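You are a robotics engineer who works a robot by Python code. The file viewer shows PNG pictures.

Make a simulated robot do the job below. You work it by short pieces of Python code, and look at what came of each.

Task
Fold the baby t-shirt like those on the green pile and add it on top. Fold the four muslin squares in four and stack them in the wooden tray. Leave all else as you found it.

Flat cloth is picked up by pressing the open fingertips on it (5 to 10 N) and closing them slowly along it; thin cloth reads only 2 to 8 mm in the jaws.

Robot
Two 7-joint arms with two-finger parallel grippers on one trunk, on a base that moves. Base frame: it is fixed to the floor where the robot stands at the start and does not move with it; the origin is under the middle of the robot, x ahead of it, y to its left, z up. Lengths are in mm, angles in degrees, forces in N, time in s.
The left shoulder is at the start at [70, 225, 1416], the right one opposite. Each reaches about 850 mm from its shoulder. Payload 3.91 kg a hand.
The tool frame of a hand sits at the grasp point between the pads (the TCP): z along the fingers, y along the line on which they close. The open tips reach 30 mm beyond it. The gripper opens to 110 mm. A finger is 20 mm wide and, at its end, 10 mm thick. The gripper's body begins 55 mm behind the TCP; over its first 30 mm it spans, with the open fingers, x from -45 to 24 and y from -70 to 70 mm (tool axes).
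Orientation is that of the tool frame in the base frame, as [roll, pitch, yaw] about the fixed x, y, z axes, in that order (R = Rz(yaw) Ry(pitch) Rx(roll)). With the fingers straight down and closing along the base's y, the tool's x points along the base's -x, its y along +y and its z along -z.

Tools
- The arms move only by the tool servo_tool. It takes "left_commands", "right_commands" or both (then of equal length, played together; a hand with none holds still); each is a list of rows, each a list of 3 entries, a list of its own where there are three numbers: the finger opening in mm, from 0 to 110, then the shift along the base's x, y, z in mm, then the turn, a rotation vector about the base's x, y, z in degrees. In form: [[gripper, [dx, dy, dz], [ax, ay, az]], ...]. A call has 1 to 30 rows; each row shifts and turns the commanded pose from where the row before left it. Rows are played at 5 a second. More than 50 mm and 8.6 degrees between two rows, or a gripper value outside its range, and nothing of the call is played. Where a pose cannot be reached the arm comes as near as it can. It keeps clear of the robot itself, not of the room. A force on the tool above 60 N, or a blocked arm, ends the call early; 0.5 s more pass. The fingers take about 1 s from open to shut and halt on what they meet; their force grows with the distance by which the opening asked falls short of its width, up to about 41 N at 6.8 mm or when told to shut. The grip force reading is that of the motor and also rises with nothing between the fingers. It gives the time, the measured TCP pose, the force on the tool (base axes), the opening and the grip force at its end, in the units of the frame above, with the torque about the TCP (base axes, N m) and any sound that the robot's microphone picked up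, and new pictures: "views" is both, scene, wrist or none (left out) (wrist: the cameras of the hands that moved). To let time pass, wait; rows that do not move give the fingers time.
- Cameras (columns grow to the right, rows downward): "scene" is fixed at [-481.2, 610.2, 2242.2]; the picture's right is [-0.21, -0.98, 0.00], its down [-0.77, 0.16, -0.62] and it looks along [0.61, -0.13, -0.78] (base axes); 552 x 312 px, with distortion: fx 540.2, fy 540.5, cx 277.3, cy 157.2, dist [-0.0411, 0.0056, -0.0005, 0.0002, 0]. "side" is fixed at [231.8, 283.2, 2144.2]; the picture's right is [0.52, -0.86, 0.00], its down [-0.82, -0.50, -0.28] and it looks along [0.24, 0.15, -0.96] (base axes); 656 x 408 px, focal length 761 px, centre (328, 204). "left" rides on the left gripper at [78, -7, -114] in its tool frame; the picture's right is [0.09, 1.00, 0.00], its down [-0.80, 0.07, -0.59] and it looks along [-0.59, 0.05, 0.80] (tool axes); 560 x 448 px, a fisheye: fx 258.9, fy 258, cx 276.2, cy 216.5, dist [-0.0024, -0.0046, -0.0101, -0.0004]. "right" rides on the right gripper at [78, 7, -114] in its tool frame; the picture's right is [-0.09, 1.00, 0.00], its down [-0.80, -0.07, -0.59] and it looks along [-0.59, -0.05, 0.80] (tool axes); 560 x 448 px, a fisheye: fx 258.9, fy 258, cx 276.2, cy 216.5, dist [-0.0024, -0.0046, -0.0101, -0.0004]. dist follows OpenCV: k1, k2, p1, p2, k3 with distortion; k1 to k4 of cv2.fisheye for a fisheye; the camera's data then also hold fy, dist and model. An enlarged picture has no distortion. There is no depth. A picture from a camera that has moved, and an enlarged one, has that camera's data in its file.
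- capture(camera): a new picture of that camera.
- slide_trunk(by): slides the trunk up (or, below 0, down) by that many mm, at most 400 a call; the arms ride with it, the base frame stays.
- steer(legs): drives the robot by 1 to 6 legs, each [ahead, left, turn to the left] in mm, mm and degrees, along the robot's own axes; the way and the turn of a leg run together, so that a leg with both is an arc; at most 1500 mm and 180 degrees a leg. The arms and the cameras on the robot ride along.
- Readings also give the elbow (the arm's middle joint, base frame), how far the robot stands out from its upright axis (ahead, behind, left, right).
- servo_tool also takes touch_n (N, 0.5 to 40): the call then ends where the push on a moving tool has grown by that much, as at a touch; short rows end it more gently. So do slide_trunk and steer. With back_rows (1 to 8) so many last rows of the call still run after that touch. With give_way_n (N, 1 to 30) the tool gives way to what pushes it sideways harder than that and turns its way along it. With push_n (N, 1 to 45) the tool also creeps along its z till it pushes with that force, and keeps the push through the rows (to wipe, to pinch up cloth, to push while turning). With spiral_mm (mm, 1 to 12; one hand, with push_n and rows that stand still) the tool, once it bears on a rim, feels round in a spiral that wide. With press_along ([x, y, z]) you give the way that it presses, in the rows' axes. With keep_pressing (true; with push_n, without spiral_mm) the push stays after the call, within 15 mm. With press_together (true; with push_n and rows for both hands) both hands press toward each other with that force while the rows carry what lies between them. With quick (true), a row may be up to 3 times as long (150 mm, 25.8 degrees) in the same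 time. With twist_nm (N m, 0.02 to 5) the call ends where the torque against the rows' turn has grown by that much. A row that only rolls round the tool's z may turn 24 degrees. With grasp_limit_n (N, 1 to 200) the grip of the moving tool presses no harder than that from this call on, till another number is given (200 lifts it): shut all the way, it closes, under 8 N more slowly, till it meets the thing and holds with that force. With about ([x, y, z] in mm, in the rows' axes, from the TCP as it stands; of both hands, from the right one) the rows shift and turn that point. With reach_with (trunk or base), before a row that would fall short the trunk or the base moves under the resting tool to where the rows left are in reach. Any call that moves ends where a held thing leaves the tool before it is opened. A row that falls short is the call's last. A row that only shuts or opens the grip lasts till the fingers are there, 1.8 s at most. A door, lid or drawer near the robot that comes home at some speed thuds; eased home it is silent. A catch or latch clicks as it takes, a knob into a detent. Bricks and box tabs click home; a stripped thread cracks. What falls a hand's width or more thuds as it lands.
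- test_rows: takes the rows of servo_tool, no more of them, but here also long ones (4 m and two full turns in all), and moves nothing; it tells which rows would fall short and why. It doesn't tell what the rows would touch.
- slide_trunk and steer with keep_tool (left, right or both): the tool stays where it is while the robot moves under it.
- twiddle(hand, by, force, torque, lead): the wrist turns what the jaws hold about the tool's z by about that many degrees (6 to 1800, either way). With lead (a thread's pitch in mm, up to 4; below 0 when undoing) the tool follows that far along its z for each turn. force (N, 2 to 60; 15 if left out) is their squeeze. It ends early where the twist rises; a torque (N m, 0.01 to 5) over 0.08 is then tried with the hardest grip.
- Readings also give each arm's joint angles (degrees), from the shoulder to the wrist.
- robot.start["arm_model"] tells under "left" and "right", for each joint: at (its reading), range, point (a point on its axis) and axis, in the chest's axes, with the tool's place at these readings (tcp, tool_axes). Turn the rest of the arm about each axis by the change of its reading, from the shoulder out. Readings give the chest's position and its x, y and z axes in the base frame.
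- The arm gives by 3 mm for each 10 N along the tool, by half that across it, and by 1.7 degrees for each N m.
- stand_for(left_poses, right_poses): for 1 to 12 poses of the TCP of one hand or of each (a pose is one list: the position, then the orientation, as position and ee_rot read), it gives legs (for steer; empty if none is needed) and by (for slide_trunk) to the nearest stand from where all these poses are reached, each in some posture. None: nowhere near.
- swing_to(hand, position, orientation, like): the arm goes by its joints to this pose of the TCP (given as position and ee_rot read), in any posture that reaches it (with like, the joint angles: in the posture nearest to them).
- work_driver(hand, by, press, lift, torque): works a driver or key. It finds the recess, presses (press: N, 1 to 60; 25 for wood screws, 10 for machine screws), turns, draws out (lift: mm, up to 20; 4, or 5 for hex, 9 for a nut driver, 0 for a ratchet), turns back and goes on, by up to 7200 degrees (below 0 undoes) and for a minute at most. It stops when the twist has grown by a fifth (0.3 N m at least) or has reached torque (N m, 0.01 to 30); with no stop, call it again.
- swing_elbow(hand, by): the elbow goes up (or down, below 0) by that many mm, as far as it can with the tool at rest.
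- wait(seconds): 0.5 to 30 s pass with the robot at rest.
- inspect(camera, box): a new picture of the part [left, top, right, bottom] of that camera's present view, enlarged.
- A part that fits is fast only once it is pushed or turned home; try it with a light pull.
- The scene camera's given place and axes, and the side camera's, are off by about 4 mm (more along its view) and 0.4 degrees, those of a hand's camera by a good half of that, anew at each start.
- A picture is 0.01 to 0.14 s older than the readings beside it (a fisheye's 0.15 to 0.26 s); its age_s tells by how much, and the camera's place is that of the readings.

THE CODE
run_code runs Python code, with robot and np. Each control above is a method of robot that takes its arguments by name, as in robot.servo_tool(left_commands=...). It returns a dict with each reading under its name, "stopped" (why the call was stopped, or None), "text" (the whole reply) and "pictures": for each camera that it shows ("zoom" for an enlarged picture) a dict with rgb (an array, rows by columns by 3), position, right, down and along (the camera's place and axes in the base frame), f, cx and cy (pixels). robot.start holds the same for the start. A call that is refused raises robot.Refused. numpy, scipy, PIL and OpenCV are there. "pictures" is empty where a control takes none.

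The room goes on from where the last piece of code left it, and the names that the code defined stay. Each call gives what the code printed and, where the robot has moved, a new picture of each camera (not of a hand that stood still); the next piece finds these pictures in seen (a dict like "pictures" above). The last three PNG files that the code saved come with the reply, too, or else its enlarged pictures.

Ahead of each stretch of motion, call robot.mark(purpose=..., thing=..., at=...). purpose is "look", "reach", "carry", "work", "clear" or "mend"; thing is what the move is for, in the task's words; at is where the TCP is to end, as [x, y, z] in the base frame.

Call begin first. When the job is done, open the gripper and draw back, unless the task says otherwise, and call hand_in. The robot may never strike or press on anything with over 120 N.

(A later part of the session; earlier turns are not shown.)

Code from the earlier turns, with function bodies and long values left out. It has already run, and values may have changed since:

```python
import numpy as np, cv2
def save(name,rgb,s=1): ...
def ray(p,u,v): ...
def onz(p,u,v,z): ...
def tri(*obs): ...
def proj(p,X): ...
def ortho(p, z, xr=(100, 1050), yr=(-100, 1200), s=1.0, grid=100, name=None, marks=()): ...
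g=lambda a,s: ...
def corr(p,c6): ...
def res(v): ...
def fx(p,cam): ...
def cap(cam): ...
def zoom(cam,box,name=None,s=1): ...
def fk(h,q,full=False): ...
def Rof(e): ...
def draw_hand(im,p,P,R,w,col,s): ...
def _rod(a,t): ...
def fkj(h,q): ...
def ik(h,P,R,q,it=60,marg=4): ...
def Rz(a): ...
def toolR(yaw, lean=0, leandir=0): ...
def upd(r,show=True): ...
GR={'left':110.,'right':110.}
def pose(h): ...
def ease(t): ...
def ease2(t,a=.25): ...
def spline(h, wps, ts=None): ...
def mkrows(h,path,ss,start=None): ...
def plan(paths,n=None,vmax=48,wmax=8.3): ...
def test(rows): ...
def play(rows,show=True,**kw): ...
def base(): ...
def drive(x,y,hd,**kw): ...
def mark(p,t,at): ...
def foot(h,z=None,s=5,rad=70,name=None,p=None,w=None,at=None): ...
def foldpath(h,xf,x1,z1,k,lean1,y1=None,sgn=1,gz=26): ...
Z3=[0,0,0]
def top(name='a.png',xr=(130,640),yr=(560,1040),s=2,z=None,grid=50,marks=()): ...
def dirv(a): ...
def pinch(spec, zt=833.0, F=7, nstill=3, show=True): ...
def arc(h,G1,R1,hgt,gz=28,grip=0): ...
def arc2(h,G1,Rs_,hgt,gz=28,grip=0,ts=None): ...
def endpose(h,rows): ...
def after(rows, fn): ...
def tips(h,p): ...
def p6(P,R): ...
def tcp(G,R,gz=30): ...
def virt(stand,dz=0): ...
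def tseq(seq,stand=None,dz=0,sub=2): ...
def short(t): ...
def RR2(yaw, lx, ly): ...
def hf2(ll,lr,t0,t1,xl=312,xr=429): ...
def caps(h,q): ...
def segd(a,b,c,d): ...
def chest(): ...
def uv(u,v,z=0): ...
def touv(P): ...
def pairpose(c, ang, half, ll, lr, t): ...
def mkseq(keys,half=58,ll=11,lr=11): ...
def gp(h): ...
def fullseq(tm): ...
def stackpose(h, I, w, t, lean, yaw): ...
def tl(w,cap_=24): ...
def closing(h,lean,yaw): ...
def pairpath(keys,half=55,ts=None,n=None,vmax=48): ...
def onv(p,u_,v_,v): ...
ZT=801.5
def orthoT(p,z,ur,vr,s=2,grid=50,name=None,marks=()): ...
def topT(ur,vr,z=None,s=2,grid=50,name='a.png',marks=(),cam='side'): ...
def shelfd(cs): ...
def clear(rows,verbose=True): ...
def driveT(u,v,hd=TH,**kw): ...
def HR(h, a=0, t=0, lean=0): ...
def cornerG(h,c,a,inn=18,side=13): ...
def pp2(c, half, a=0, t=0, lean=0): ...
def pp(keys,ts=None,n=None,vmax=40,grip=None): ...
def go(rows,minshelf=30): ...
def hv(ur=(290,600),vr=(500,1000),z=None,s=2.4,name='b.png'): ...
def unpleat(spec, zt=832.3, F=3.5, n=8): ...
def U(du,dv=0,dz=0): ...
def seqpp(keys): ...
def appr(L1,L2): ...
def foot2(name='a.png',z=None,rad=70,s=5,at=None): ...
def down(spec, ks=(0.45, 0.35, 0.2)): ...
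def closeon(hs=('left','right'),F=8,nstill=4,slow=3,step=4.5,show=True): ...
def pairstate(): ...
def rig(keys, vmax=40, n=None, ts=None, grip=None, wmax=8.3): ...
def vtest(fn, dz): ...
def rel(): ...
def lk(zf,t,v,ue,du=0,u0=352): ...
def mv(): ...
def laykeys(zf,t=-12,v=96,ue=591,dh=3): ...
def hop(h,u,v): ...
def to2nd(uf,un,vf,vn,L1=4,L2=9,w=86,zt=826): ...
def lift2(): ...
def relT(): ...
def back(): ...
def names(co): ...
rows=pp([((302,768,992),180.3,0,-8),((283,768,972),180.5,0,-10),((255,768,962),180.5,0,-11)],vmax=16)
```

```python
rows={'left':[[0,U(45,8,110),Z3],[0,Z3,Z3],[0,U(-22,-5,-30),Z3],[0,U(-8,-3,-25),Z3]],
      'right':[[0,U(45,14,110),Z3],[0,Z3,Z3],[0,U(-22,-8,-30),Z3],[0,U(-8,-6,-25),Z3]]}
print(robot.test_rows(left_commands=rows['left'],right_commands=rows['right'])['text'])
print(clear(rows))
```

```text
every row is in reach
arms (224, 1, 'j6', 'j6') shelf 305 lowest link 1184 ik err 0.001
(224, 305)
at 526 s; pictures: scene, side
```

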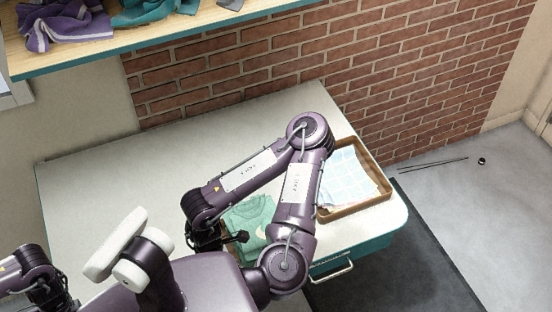

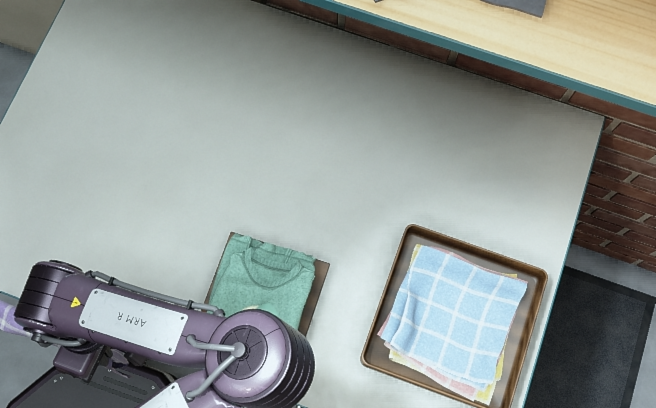

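```python
mark('mend','purple muslin square',uv(270,588,1047))
play(rows,quick=True)
print(pairstate())
zoom('right',[205,90,325,210],'a.png')
zoom('left',[225,80,345,200],'b.png')
```

```text
t=527.4 stop=None
 l p=[88.4, 984.2, 1046.7] rot=[-169.1, 0.0, 101.1] F=[1.2, -0.2, 1.3] w=1.9 gf=40.6 q=[130.0, 58.8, -129.4, 141.0, -75.3, 19.7, 74.6] el=[-38.0, 1211.0, 1390.0]
 r p=[157.6, 630.0, 1046.2] rot=[168.7, 0.1, -78.7] F=[-0.7, -0.1, 0.3] w=1.9 gf=41.1 q=[119.1, 41.7, -115.5, 139.7, -69.0, 20.9, 96.3] el=[224.0, 363.0, 1399.0]
 | left joints allow a turn about the tool's z of: [240.0, -90.0] / right joints allow a turn about the tool's z of: [70.0, -270.0]
(array([ 270.3,  768.3, 1017. ]), np.float64(-0.07937897319925348), np.float64(180.43309197720396), np.float64(0.40000000000009095))
at 528 s; pictures: scene, right, left, side, a.png, b.png
```

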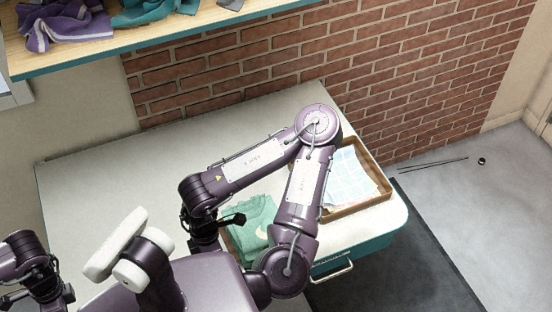

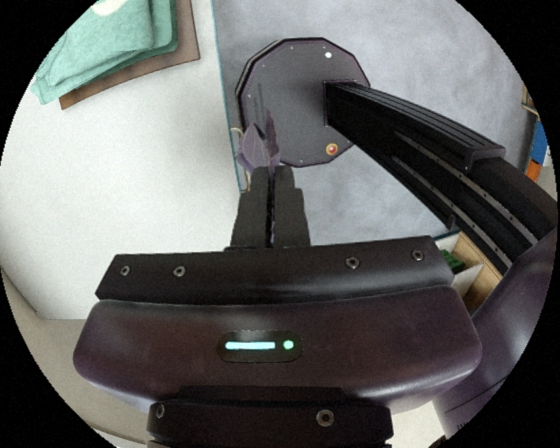

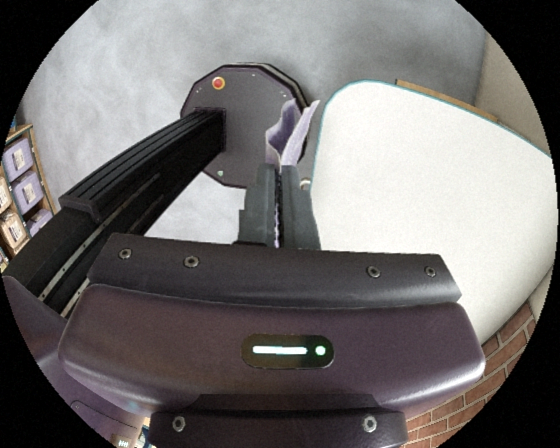

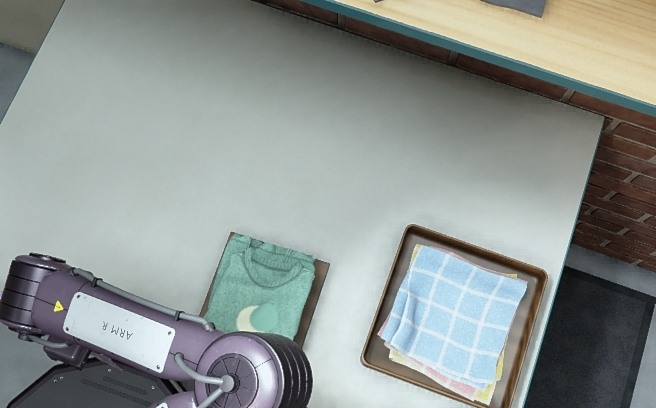

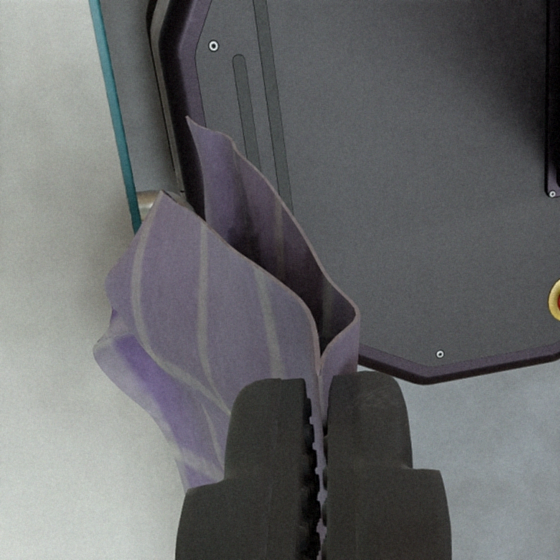

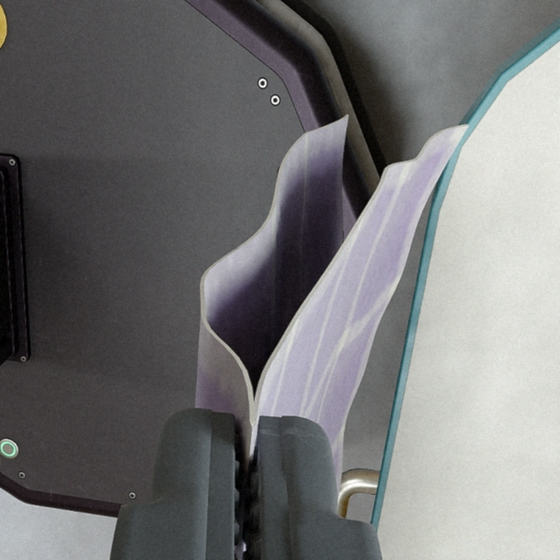

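```python
rows=pp([((266,768,985),180.5,0,-11),((270,768,945),180.5,0,-12),((325,768,928),181,0,-12),((420,768,900),181,0,-14),((492,768,850),181,0,-18),((528,768,810),181,0,-20)],vmax=34)
mark('work','purple muslin square',uv(518,588,838))
go(rows)
print(pairstate())
hv()
```

```text
arms (167, 17, 'j5', 'j5') shelf 225 lowest link 964 ik err 0.001
17 rows: every row is in reach
t=532.2 stop=None
 l p=[348.8, 1034.4, 836.5] rot=[-159.9, -0.2, 100.8] F=[-0.1, -0.1, -0.6] w=1.9 gf=41.2 q=[80.8, 5.2, -140.1, 34.2, -68.1, 45.1, 31.9] el=[165.0, 1016.0, 1227.0]
 r p=[416.6, 681.1, 837.7] rot=[160.2, -0.3, -78.8] F=[-1.9, -0.6, 0.7] w=1.9 gf=41.2 q=[82.2, 0.9, -136.9, 39.7, -65.8, 42.8, 44.6] el=[265.0, 572.0, 1236.0]
 | left joints allow a turn about the tool's z of: [210.0, -150.0] / right joints allow a turn about the tool's z of: [150.0, -220.0]
(array([530.4, 768. , 808.9]), np.float64(-0.206900526686465), np.float64(180.0329268734473), np.float64(-1.2000000000000455))
at 532 s; pictures: scene, right, left, side, b.png
```

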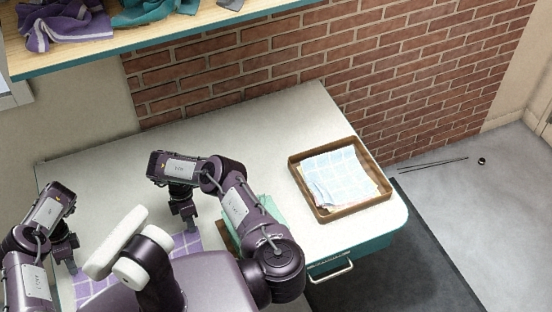

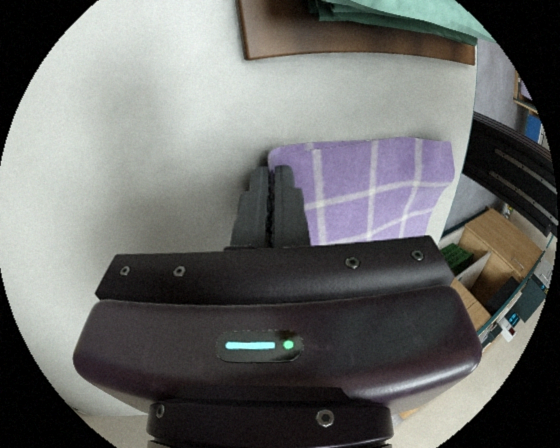

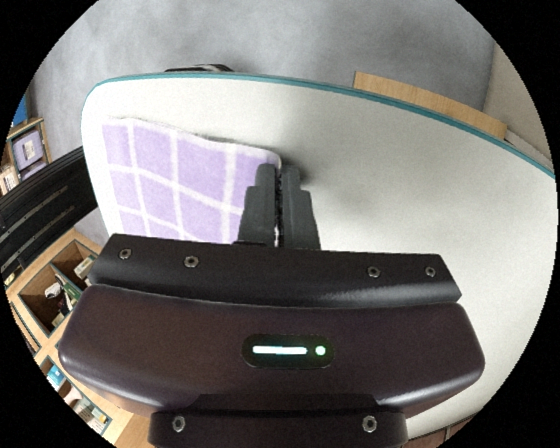

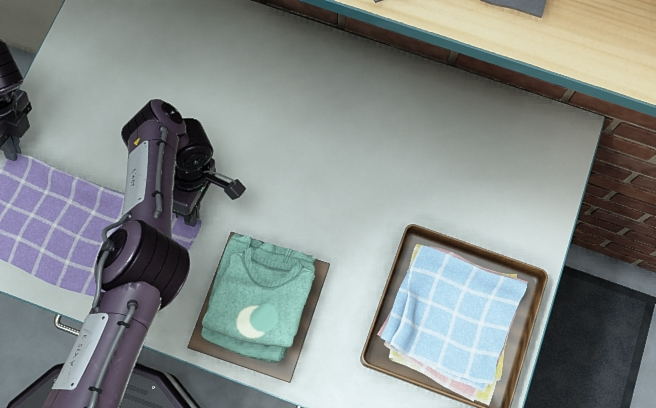

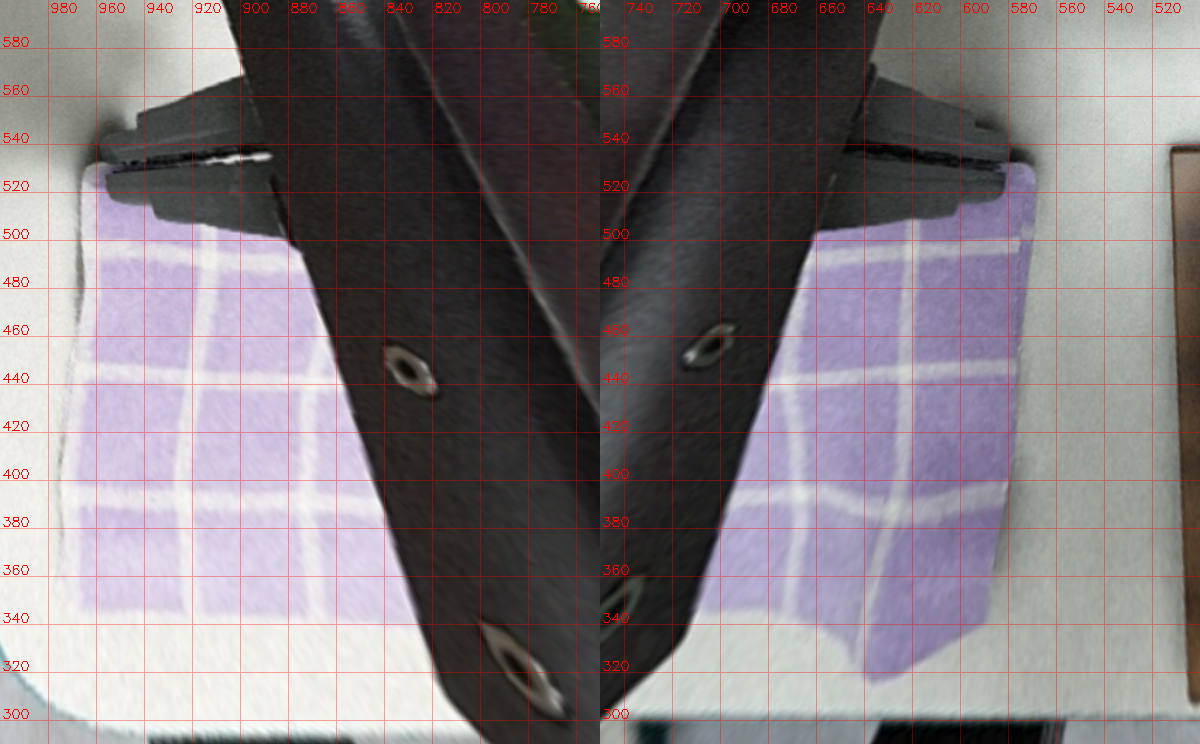

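```python
mark('clear','purple muslin square',uv(523,588,850))
play({h:[[14,Z3,Z3],[26,U(-1,0,2),Z3],[26,U(4,0,9),Z3]] for h in ('left','right')})
mark('reach','purple muslin square',uv(376,772,856))
upd(robot.slide_trunk(by=60.))
rows=to2nd(519,375,768,772)
go(rows)
foot2(z=ZT+2)
topT((280,600),(540,1010),802,2,20,'b.png')
```

```text
t=534.5 stop=None
 l p=[348.3, 1035.4, 849.8] rot=[-159.9, -0.2, 100.8] F=[0.4, 0.3, -0.7] w=25.9 gf=0.0 q=[83.3, 7.1, -138.6, 38.3, -68.9, 43.7, 32.4] el=[165.0, 1026.0, 1241.0]
 r p=[417.5, 679.8, 848.9] rot=[160.2, -0.3, -78.8] F=[-0.6, -0.5, -0.9] w=25.9 gf=0.0 q=[83.9, 2.0, -135.9, 41.8, -67.0, 42.3, 44.4] el=[268.0, 567.0, 1244.0]
 | left joints allow a turn about the tool's z of: [210.0, -150.0] / right joints allow a turn about the tool's z of: [140.0, -220.0]
t=535.9 stop=None
 l p=[348.7, 1035.0, 908.9] rot=[-159.9, -0.1, 100.8] F=[1.5, 0.2, -0.8] w=25.9 gf=0.1 q=[83.2, 6.9, -138.5, 38.0, -69.0, 43.7, 32.2] el=[165.0, 1025.0, 1299.0]
 r p=[417.9, 680.4, 908.2] rot=[160.1, -0.3, -78.8] F=[-0.5, -1.6, -0.6] w=25.9 gf=0.1 q=[83.6, 1.7, -135.7, 41.1, -67.4, 42.3, 43.9] el=[267.0, 568.0, 1302.0]
arms (6, 17, 'j5', 'j5') shelf 190 lowest link 995 ik err 0.002
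17 rows: every row is in reach
t=540.5 stop=None
 l p=[362.9, 854.0, 856.8] rot=[179.8, 4.2, 11.3] F=[0.3, 0.1, 0.8] w=83.8 gf=0.1 q=[79.5, -0.7, -126.8, 53.6, -55.5, 15.2, -29.9] el=[171.0, 983.0, 1284.0]
 r p=[214.5, 828.5, 856.8] rot=[180.0, 9.2, -168.9] F=[-0.6, -1.3, 0.4] w=85.8 gf=0.1 q=[63.3, 4.6, -105.0, 84.3, -68.1, -34.1, 169.2] el=[240.0, 552.0, 1211.0]
 | left joints allow a turn about the tool's z of: [150.0, -310.0] / right joints allow a turn about the tool's z of: [180.0, -190.0]
left [518.3 768.  803.5]
right [374.8 771.7 803.5]
at 540 s; pictures: scene, right, left, side, a.png, b.png
```

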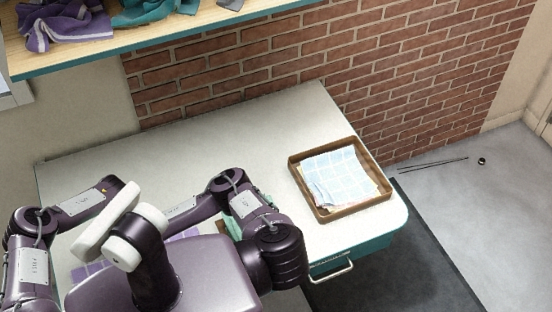

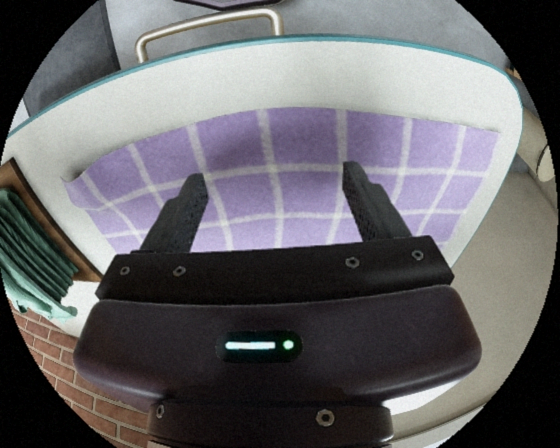

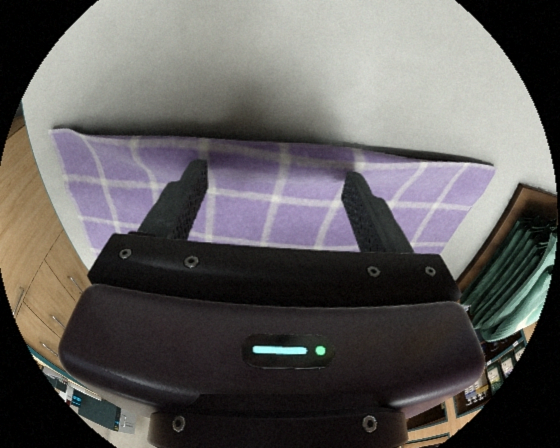

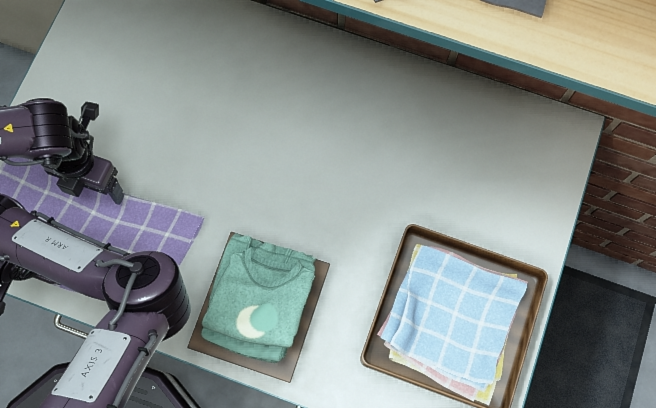

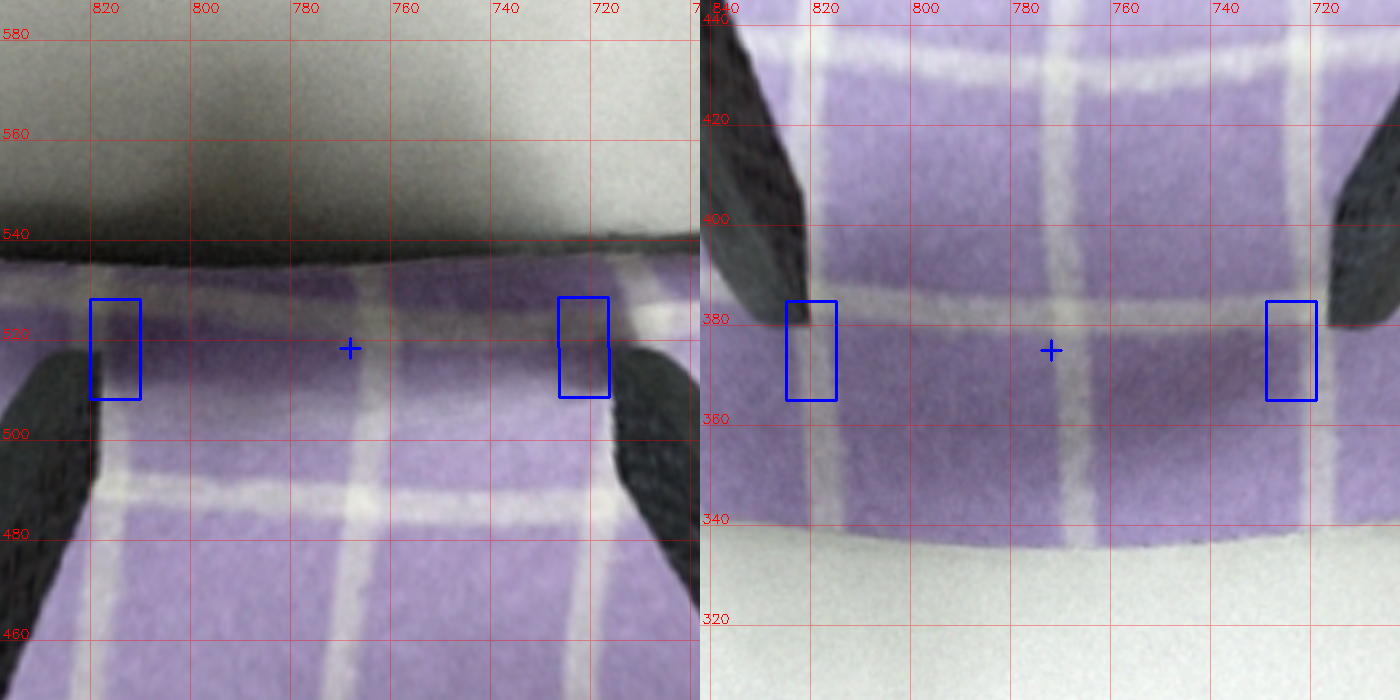

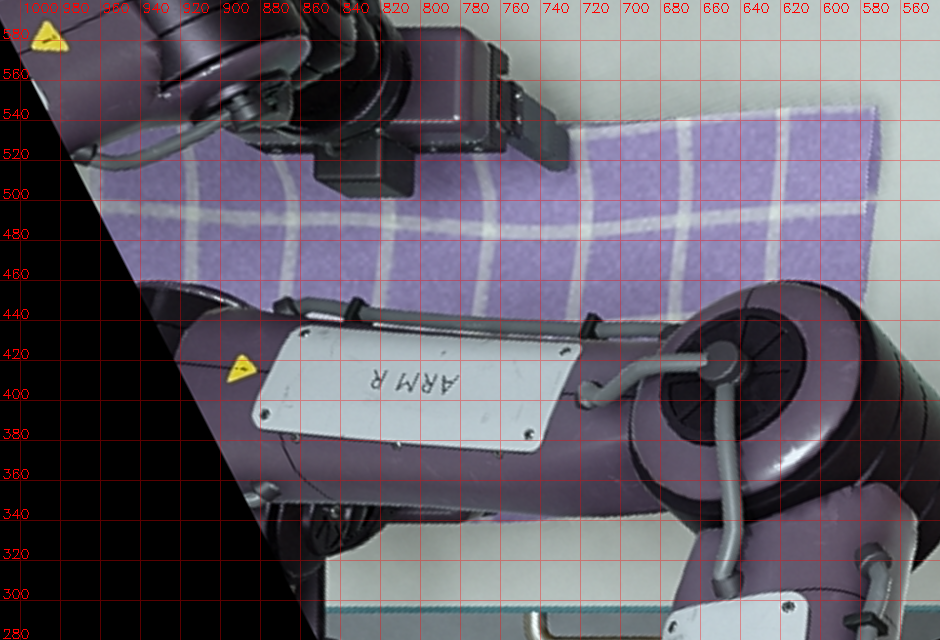

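```python
zoom('right',[40,120,160,240],'a.png')
```

```text
at 540 s; pictures: a.png
```

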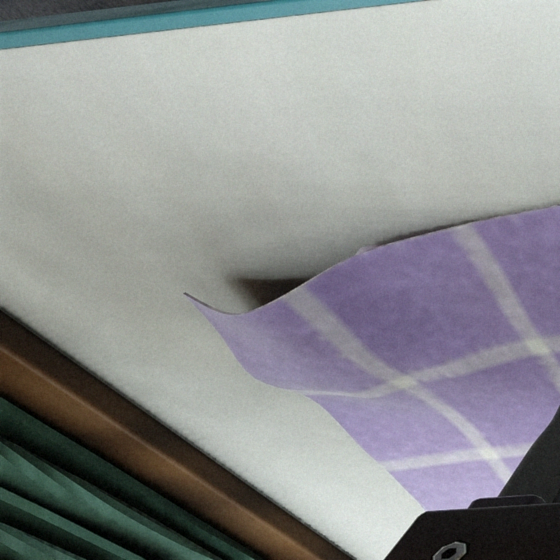

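```python
mark('reach','purple muslin square',uv(376,768,834))
play(down({'left':(517,764.5,803,GR['left']),'right':(376,768,804,GR['right'])}))
mark('work','purple muslin square',uv(376,768,832))
closeon(F=9,nstill=3,slow=2,step=6)
foot2(z=ZT+2)
print(pairstate())
```

```text
t=541.5 stop=None
 l p=[363.0, 850.8, 832.7] rot=[179.8, 4.2, 11.3] F=[-0.6, -0.1, 3.2] w=83.8 gf=0.1 q=[74.5, -2.9, -125.2, 46.3, -56.1, 13.9, -33.9] el=[166.0, 969.0, 1260.0]
 r p=[216.6, 825.2, 833.7] rot=[180.0, 9.3, -169.0] F=[-1.6, -0.8, 0.9] w=85.8 gf=0.0 q=[58.0, 5.8, -102.2, 80.6, -65.6, -38.0, 162.4] el=[227.0, 543.0, 1188.0]
 | left joints allow a turn about the tool's z of: [150.0, -320.0] / right joints allow a turn about the tool's z of: [170.0, -360.0]
t=551.3 stop=stopped in row 18 (left hand): the held thing left the tool; the commanded pose is now the measured one
 l p=[363.8, 849.4, 832.2] rot=[180.0, 3.9, 11.3] F=[-0.2, 2.5, 2.1] w=8.3 gf=0.8 q=[74.4, -3.1, -125.1, 46.3, -56.1, 13.4, -33.8] el=[166.0, 968.0, 1259.0]
 r p=[218.2, 826.5, 833.2] rot=[179.9, 9.2, -168.9] F=[-0.5, -0.3, 1.2] w=5.4 gf=0.2 q=[57.7, 5.8, -101.7, 80.1, -65.6, -38.0, 161.7] el=[227.0, 543.0, 1187.0]
 | left joints allow a turn about the tool's z of: [150.0, -320.0] / right joints allow a turn about the tool's z of: [170.0, -360.0] / stopped in row 18 (left hand): the held thing left the tool; the commanded pose is now the measured one
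left [518.5 763.5 803.5]
right [378.  769.1 803.5]
(array([448.3, 766.3, 802.9]), np.float64(-92.28246704227935), np.float64(70.28330749105197), np.float64(-1.3000000000000682))
at 551 s; pictures: scene, right, left, side, a.png
```

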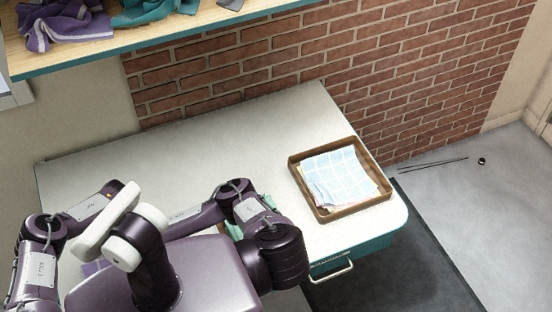

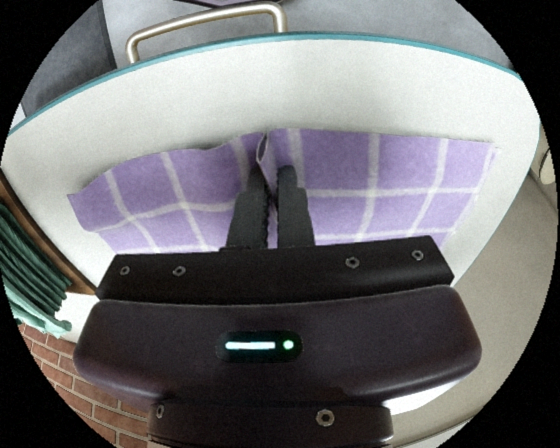

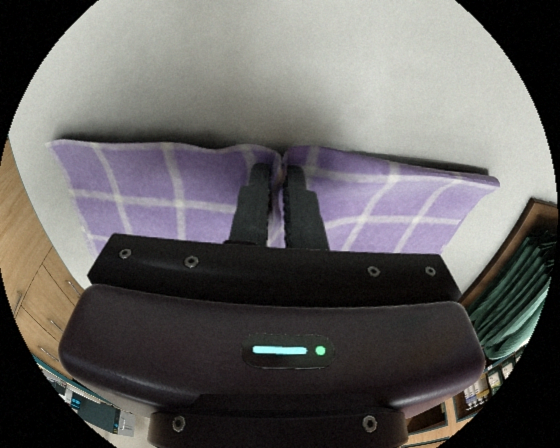

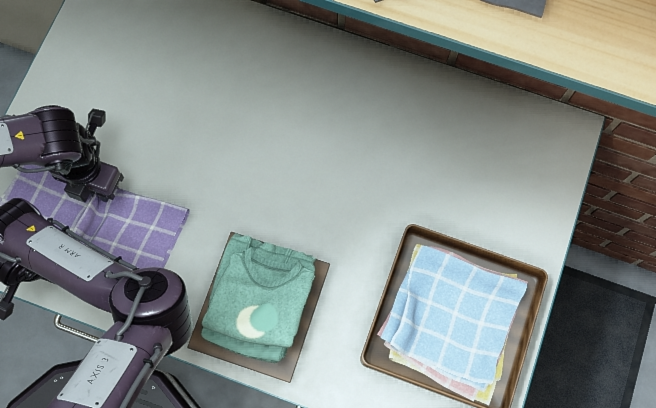

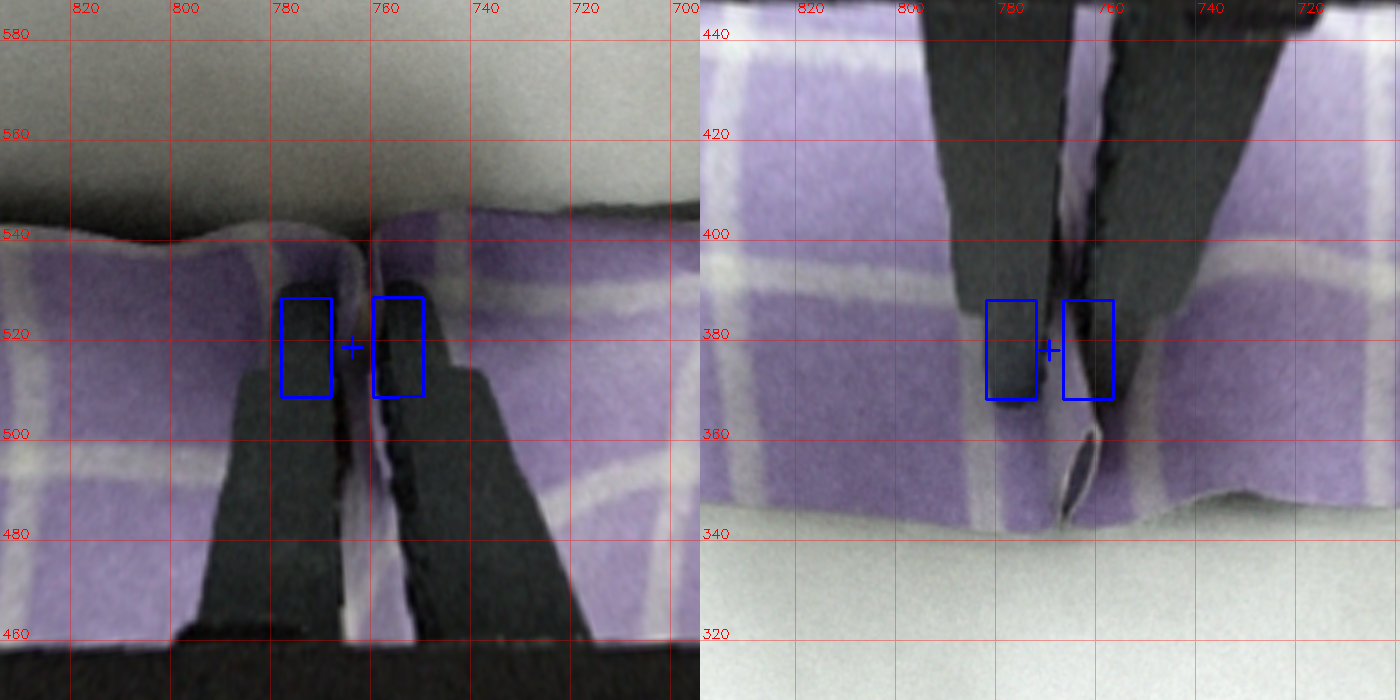

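```python
mark('work','purple muslin square',uv(377,768,832))
play({h:[[0,Z3,Z3],[0,Z3,Z3]] for h in ('left','right')},push_n=6)
foot2(z=ZT+2)
print(pairstate())
```

```text
t=556.8 stop=None
 l p=[363.7, 850.0, 832.0] rot=[180.0, 3.8, 11.3] F=[0.0, -1.0, 5.8] w=3.8 gf=14.6 q=[74.2, -3.3, -125.2, 45.7, -56.1, 13.6, -34.1] el=[166.0, 968.0, 1258.0]
 r p=[218.0, 826.8, 832.9] rot=[179.8, 9.1, -168.9] F=[-0.9, -1.1, 6.3] w=2.6 gf=40.5 q=[57.5, 5.8, -101.5, 79.7, -65.4, -37.9, 161.2] el=[226.0, 543.0, 1186.0]
 | left joints allow a turn about the tool's z of: [150.0, -320.0] / right joints allow a turn about the tool's z of: [170.0, -360.0]
left [518.6 764.1 803.5]
right [377.8 769.5 803.5]
(array([448.2, 766.8, 802.7]), np.float64(-92.19634691750353), np.float64(70.40828953450662), np.float64(-1.1999999999999318))
at 557 s; pictures: scene, left, side, a.png
```

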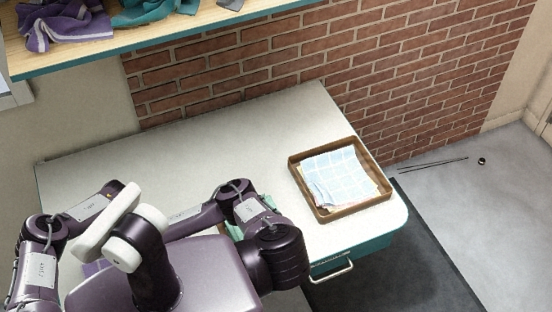

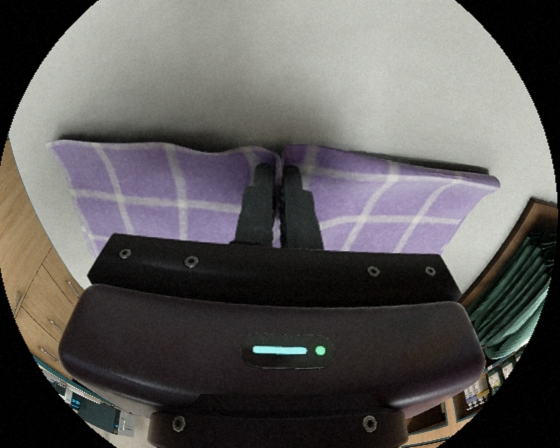

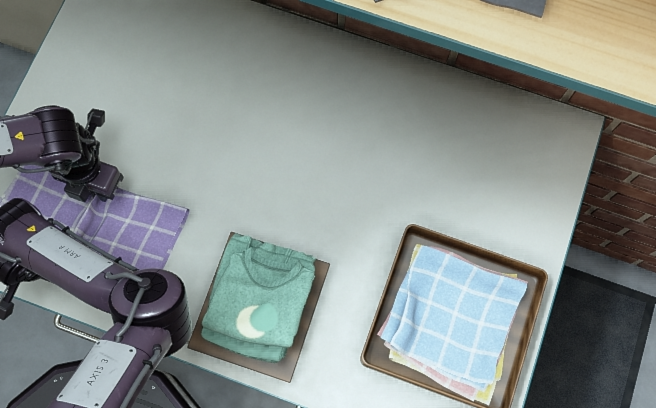

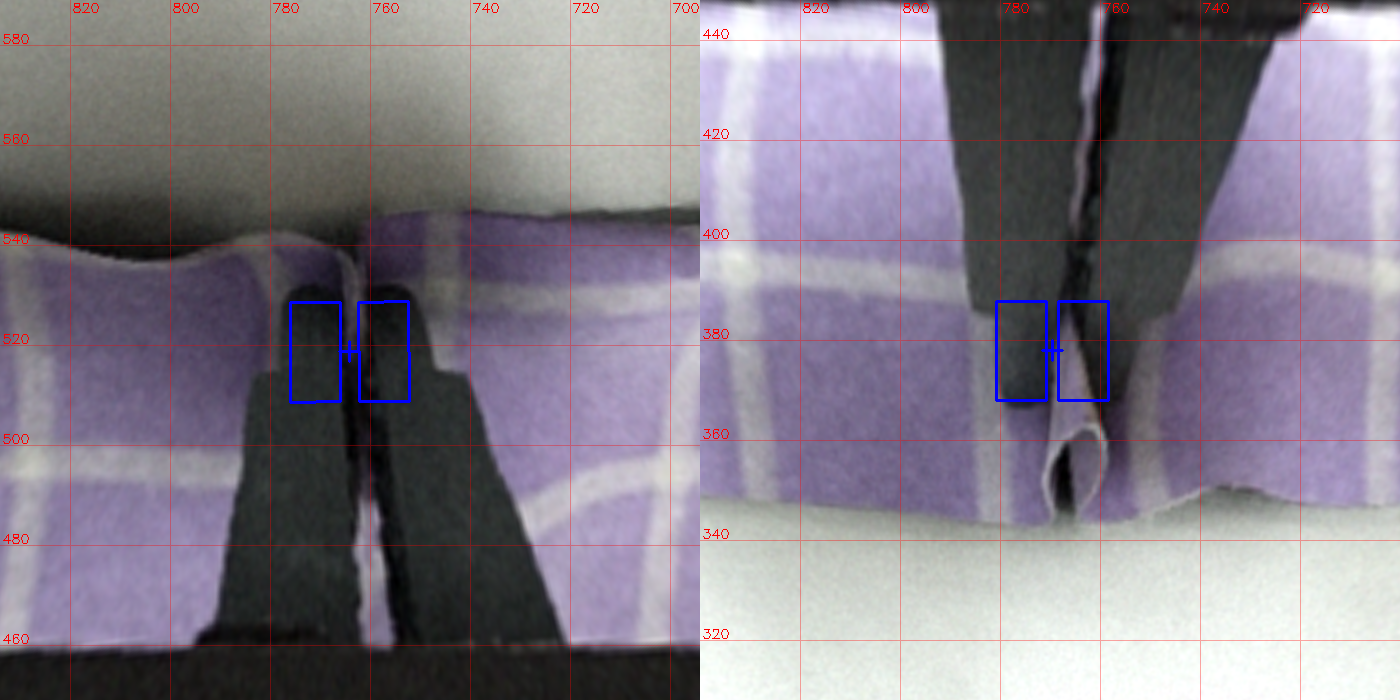

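```python
upd(robot.wait(seconds=0.5))
zoom('right',[225,110,315,200],'a.png')
```

```text
t=557.3 stop=None
 l p=[363.7, 850.1, 832.0] rot=[180.0, 3.8, 11.3] F=[-0.1, -1.0, 5.9] w=3.8 gf=13.9 q=[74.2, -3.3, -125.2, 45.7, -56.1, 13.6, -34.1] el=[166.0, 968.0, 1258.0]
 r p=[218.0, 826.8, 832.9] rot=[179.8, 9.1, -168.9] F=[-1.1, -1.1, 6.3] w=2.6 gf=40.8 q=[57.5, 5.8, -101.5, 79.7, -65.4, -37.9, 161.2] el=[226.0, 543.0, 1186.0]
at 557 s; pictures: scene, side, a.png
```

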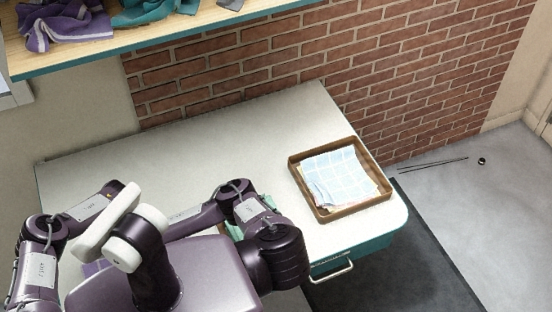

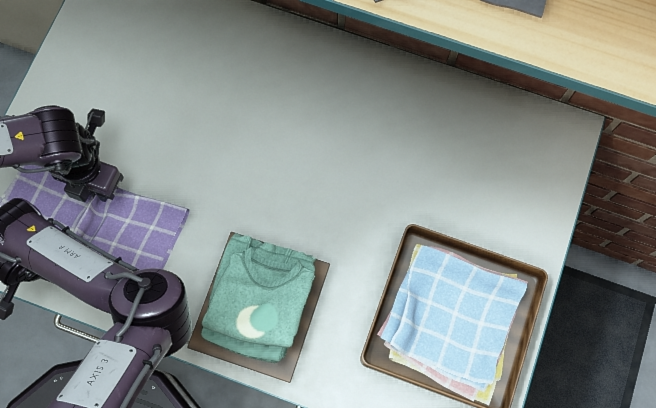

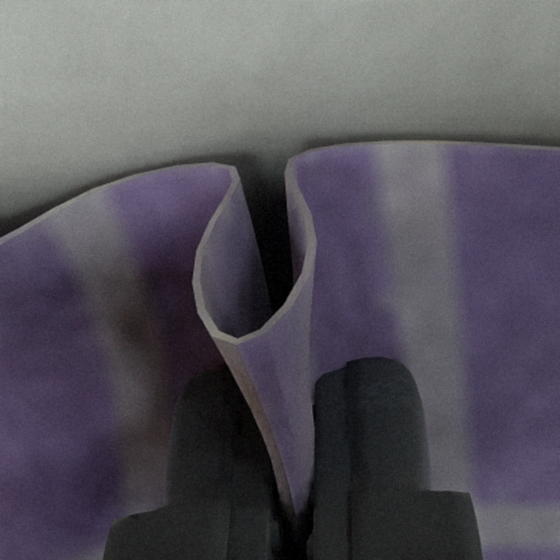

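```python
mark('work','purple muslin square',uv(518,764,832))
r_=play({'left':[[0,Z3,Z3],[0,Z3,Z3]]})
```

```text
t=557.8 stop=None
 l p=[363.7, 850.0, 832.0] rot=[180.0, 3.8, 11.3] F=[-0.1, -1.1, 5.9] w=3.8 gf=13.9 q=[74.2, -3.3, -125.2, 45.7, -56.1, 13.6, -34.1] el=[166.0, 968.0, 1258.0]
 r p=[218.0, 826.8, 832.9] rot=[179.8, 9.1, -168.9] F=[-0.8, -1.1, 6.0] w=2.6 gf=41.4 q=[57.5, 5.8, -101.5, 79.7, -65.4, -37.9, 161.2] el=[226.0, 543.0, 1186.0]
 | left joints allow a turn about the tool's z of: [150.0, -320.0]
at 558 s; pictures: scene, side
```

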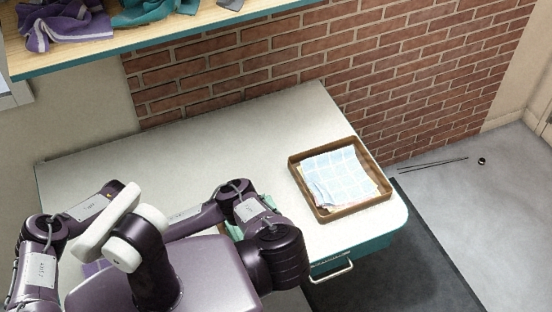

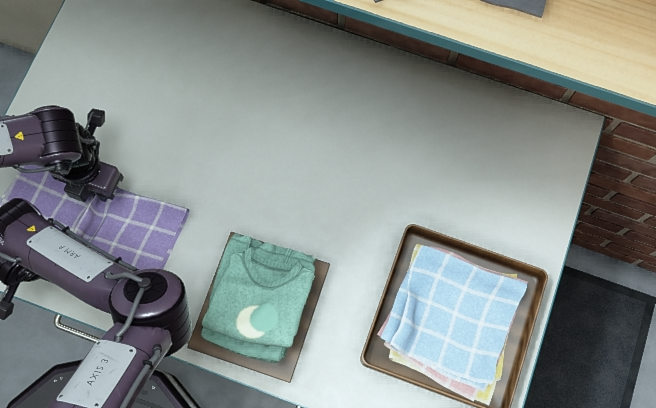

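```python
print(GR)
mark('work','purple muslin square',uv(378,769,908))
upd(robot.slide_trunk(by=75.))
print(pairstate())
rows=lift2()
print({h:sorted(set(r[0] for r in v)) for h,v in rows.items()}, {h:len(v) for h,v in rows.items()})
for h in ('left','right'):
    print(h, touv(np.array(pose(h)[0])+np.sum([r[1] for r in rows[h]],axis=0)))
```

```text
{'left': 0, 'right': 0}
t=559.3 stop=None
 l p=[363.9, 850.4, 904.7] rot=[180.0, 3.9, 11.3] F=[0.4, 0.3, 1.1] w=3.8 gf=13.4 q=[74.1, -3.3, -125.4, 45.8, -55.9, 13.6, -34.0] el=[166.0, 968.0, 1332.0]
 r p=[218.4, 826.5, 905.4] rot=[179.9, 9.2, -168.9] F=[-1.7, 0.2, 1.0] w=2.6 gf=40.8 q=[57.6, 5.7, -101.9, 79.8, -65.2, -38.0, 161.3] el=[226.0, 544.0, 1260.0]
(array([448.5, 766.7, 875.3]), np.float64(-91.87387345608457), np.float64(70.31101198340927), np.float64(-1.0))
{'left': [0.0], 'right': [0.0]} {'left': 21, 'right': 21}
left [ 315.3  793.3 1114.4]
right [ 315.6  642.9 1115.1]
at 559 s; pictures: scene, right, left, side
```

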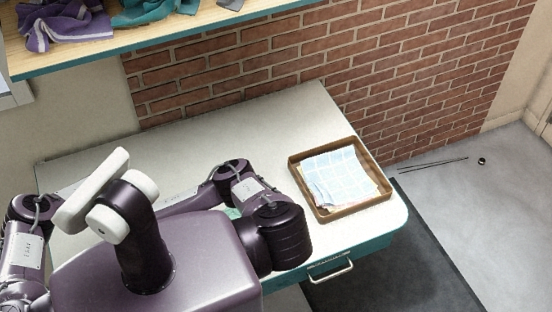

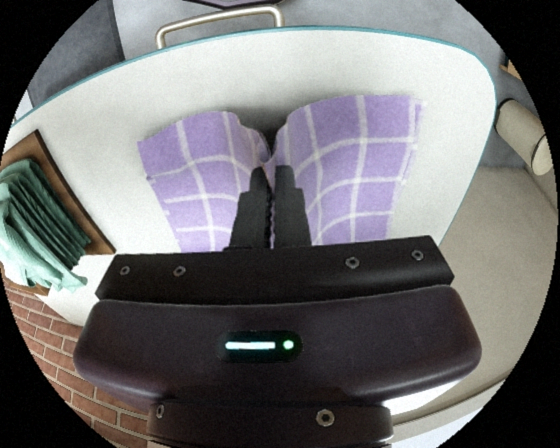

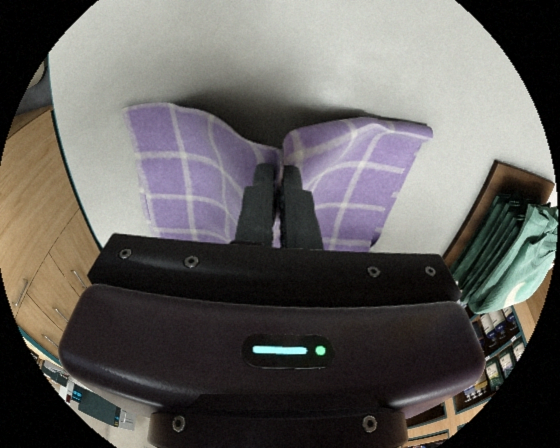

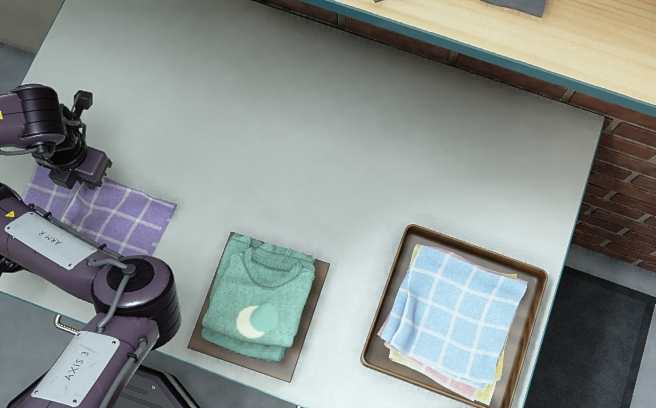

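```python
mark('carry','purple muslin square',uv(316,643,1115))
go(rows)
print(pairstate())
zoom('right',[205,80,335,210],'a.png')
zoom('left',[215,70,345,200],'b.png')
```

```text
arms (19, 2, 'j5', 'j5') shelf 134 lowest link 1048 ik err 0.002
21 rows: every row is in reach
t=564.1 stop=None
 l p=[155.6, 838.2, 1115.2] rot=[-179.9, 3.9, 103.1] F=[2.0, -1.9, 2.1] w=2.9 gf=9.8 q=[98.7, 30.1, -108.8, 129.4, -70.2, -3.8, 98.1] el=[113.0, 1127.0, 1460.0]
 r p=[185.3, 692.2, 1115.5] rot=[179.7, 9.5, -76.6] F=[-1.7, 3.6, 0.3] w=2.6 gf=40.6 q=[93.9, 40.3, -105.4, 132.6, -69.0, -6.4, 89.2] el=[253.0, 376.0, 1437.0]
 | left joints allow a turn about the tool's z of: [280.0, -70.0] / right joints allow a turn about the tool's z of: [80.0, -270.0]
(array([ 314.4,  719.5, 1085.6]), np.float64(0.2420934022735754), np.float64(71.00375892054828), np.float64(-0.6000000000001364))
at 564 s; pictures: scene, right, left, side, a.png, b.png
```

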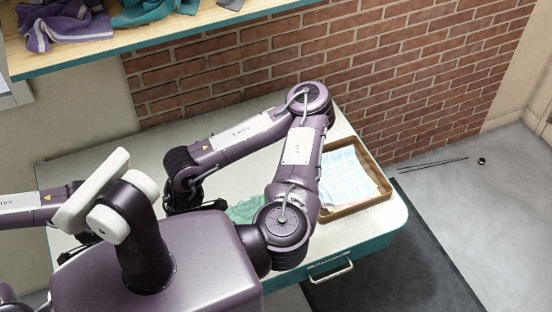

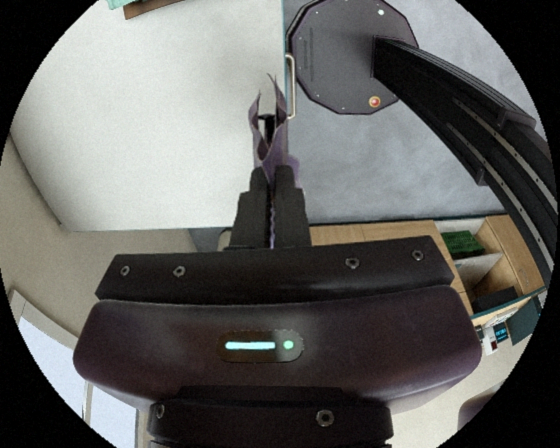

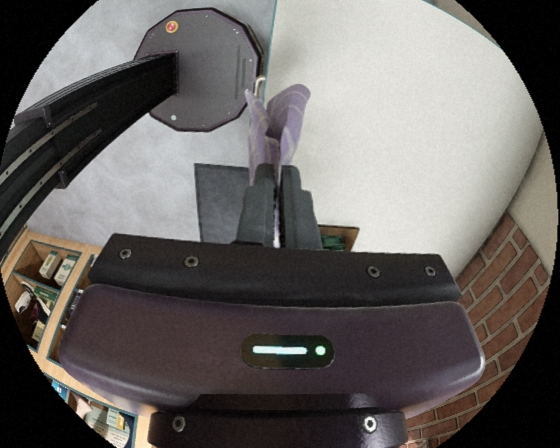

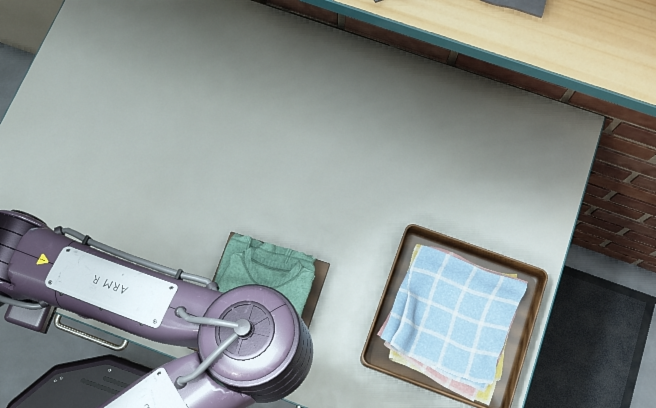

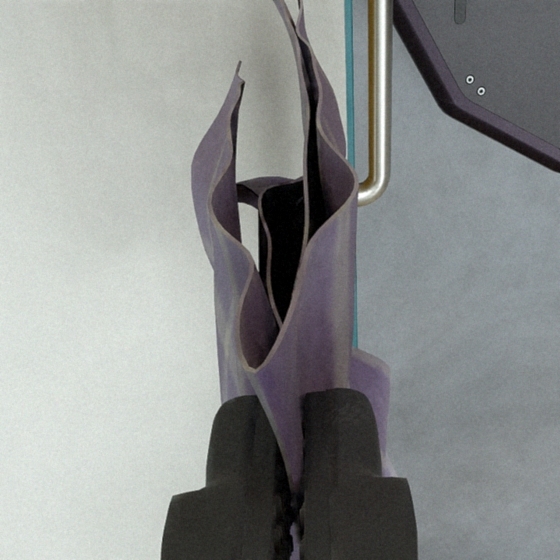

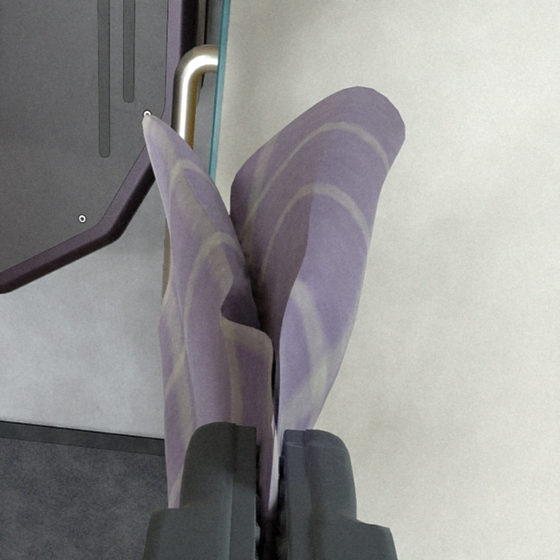

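```python
mark('carry','purple muslin square',uv(354,15,1037))
driveT(40,90)
upd(robot.slide_trunk(by=-78.))
print(pairstate(), base(), touv([base()[0],base()[1],0]))
ks_=laykeys(826,-12,95,594,1)
for k_ in ks_: print(k_)
rows=rig(ks_,vmax=24)
print({h:sorted(set(r[0] for r in v)) for h,v in rows.items()}, {h:len(v) for h,v in rows.items()})
clear(rows)
topT((280,690),(-70,260),826,2,20,'a.png')
```

```text
t=568.8 stop=None
 l p=[316.1, 208.4, 1117.2] rot=[179.9, 3.7, 101.1] F=[-0.4, -0.5, 1.8] w=2.9 gf=9.6 q=[98.3, 26.9, -108.5, 125.7, -70.6, -2.5, 97.8] el=[296.0, 486.0, 1459.0]
 r p=[340.5, 61.9, 1117.5] rot=[179.8, 9.4, -79.2] F=[-1.0, 3.0, 0.9] w=2.6 gf=40.9 q=[93.6, 43.2, -106.0, 131.2, -68.1, -5.6, 85.6] el=[392.0, -269.0, 1435.0]
[16.4 84.6 10.5]
t=570.4 stop=None
 l p=[315.0, 208.2, 1039.9] rot=[179.9, 3.7, 101.1] F=[1.0, 0.8, 1.0] w=2.9 gf=9.5 q=[98.4, 26.7, -108.4, 125.9, -70.7, -2.5, 98.2] el=[297.0, 485.0, 1382.0]
 r p=[339.8, 62.7, 1040.0] rot=[179.9, 9.2, -79.2] F=[-2.8, 0.8, 1.6] w=2.6 gf=40.7 q=[93.5, 43.0, -105.9, 131.3, -68.3, -5.7, 85.9] el=[393.0, -268.0, 1357.0]
(array([ 347.4,   71.3, 1010.2]), np.float64(-1.505295500674202), np.float64(70.4353644083308), np.float64(-0.39999999999997726)) [16.4 84.6 10.5] [32.4 79.9  0. ]
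((362, 89, 984), 0, -2.4000000000000004, 0.5)
((405, 95, 976), 0, -5.4, 1)
((475, 95, 947), 0, -8.399999999999999, 1)
((528, 95, 909.6), 0, -10.8, 1)
((571, 95, 870), 0, -12, 1)
((594, 95, 835), 0, -12, 1)
{'left': [0.0], 'right': [0.0]} {'left': 21, 'right': 21}
arms (8, 19, 'j5', 'j5') shelf 165 lowest link 999 ik err 0.001
at 571 s; pictures: scene, right, left, side, a.png
```

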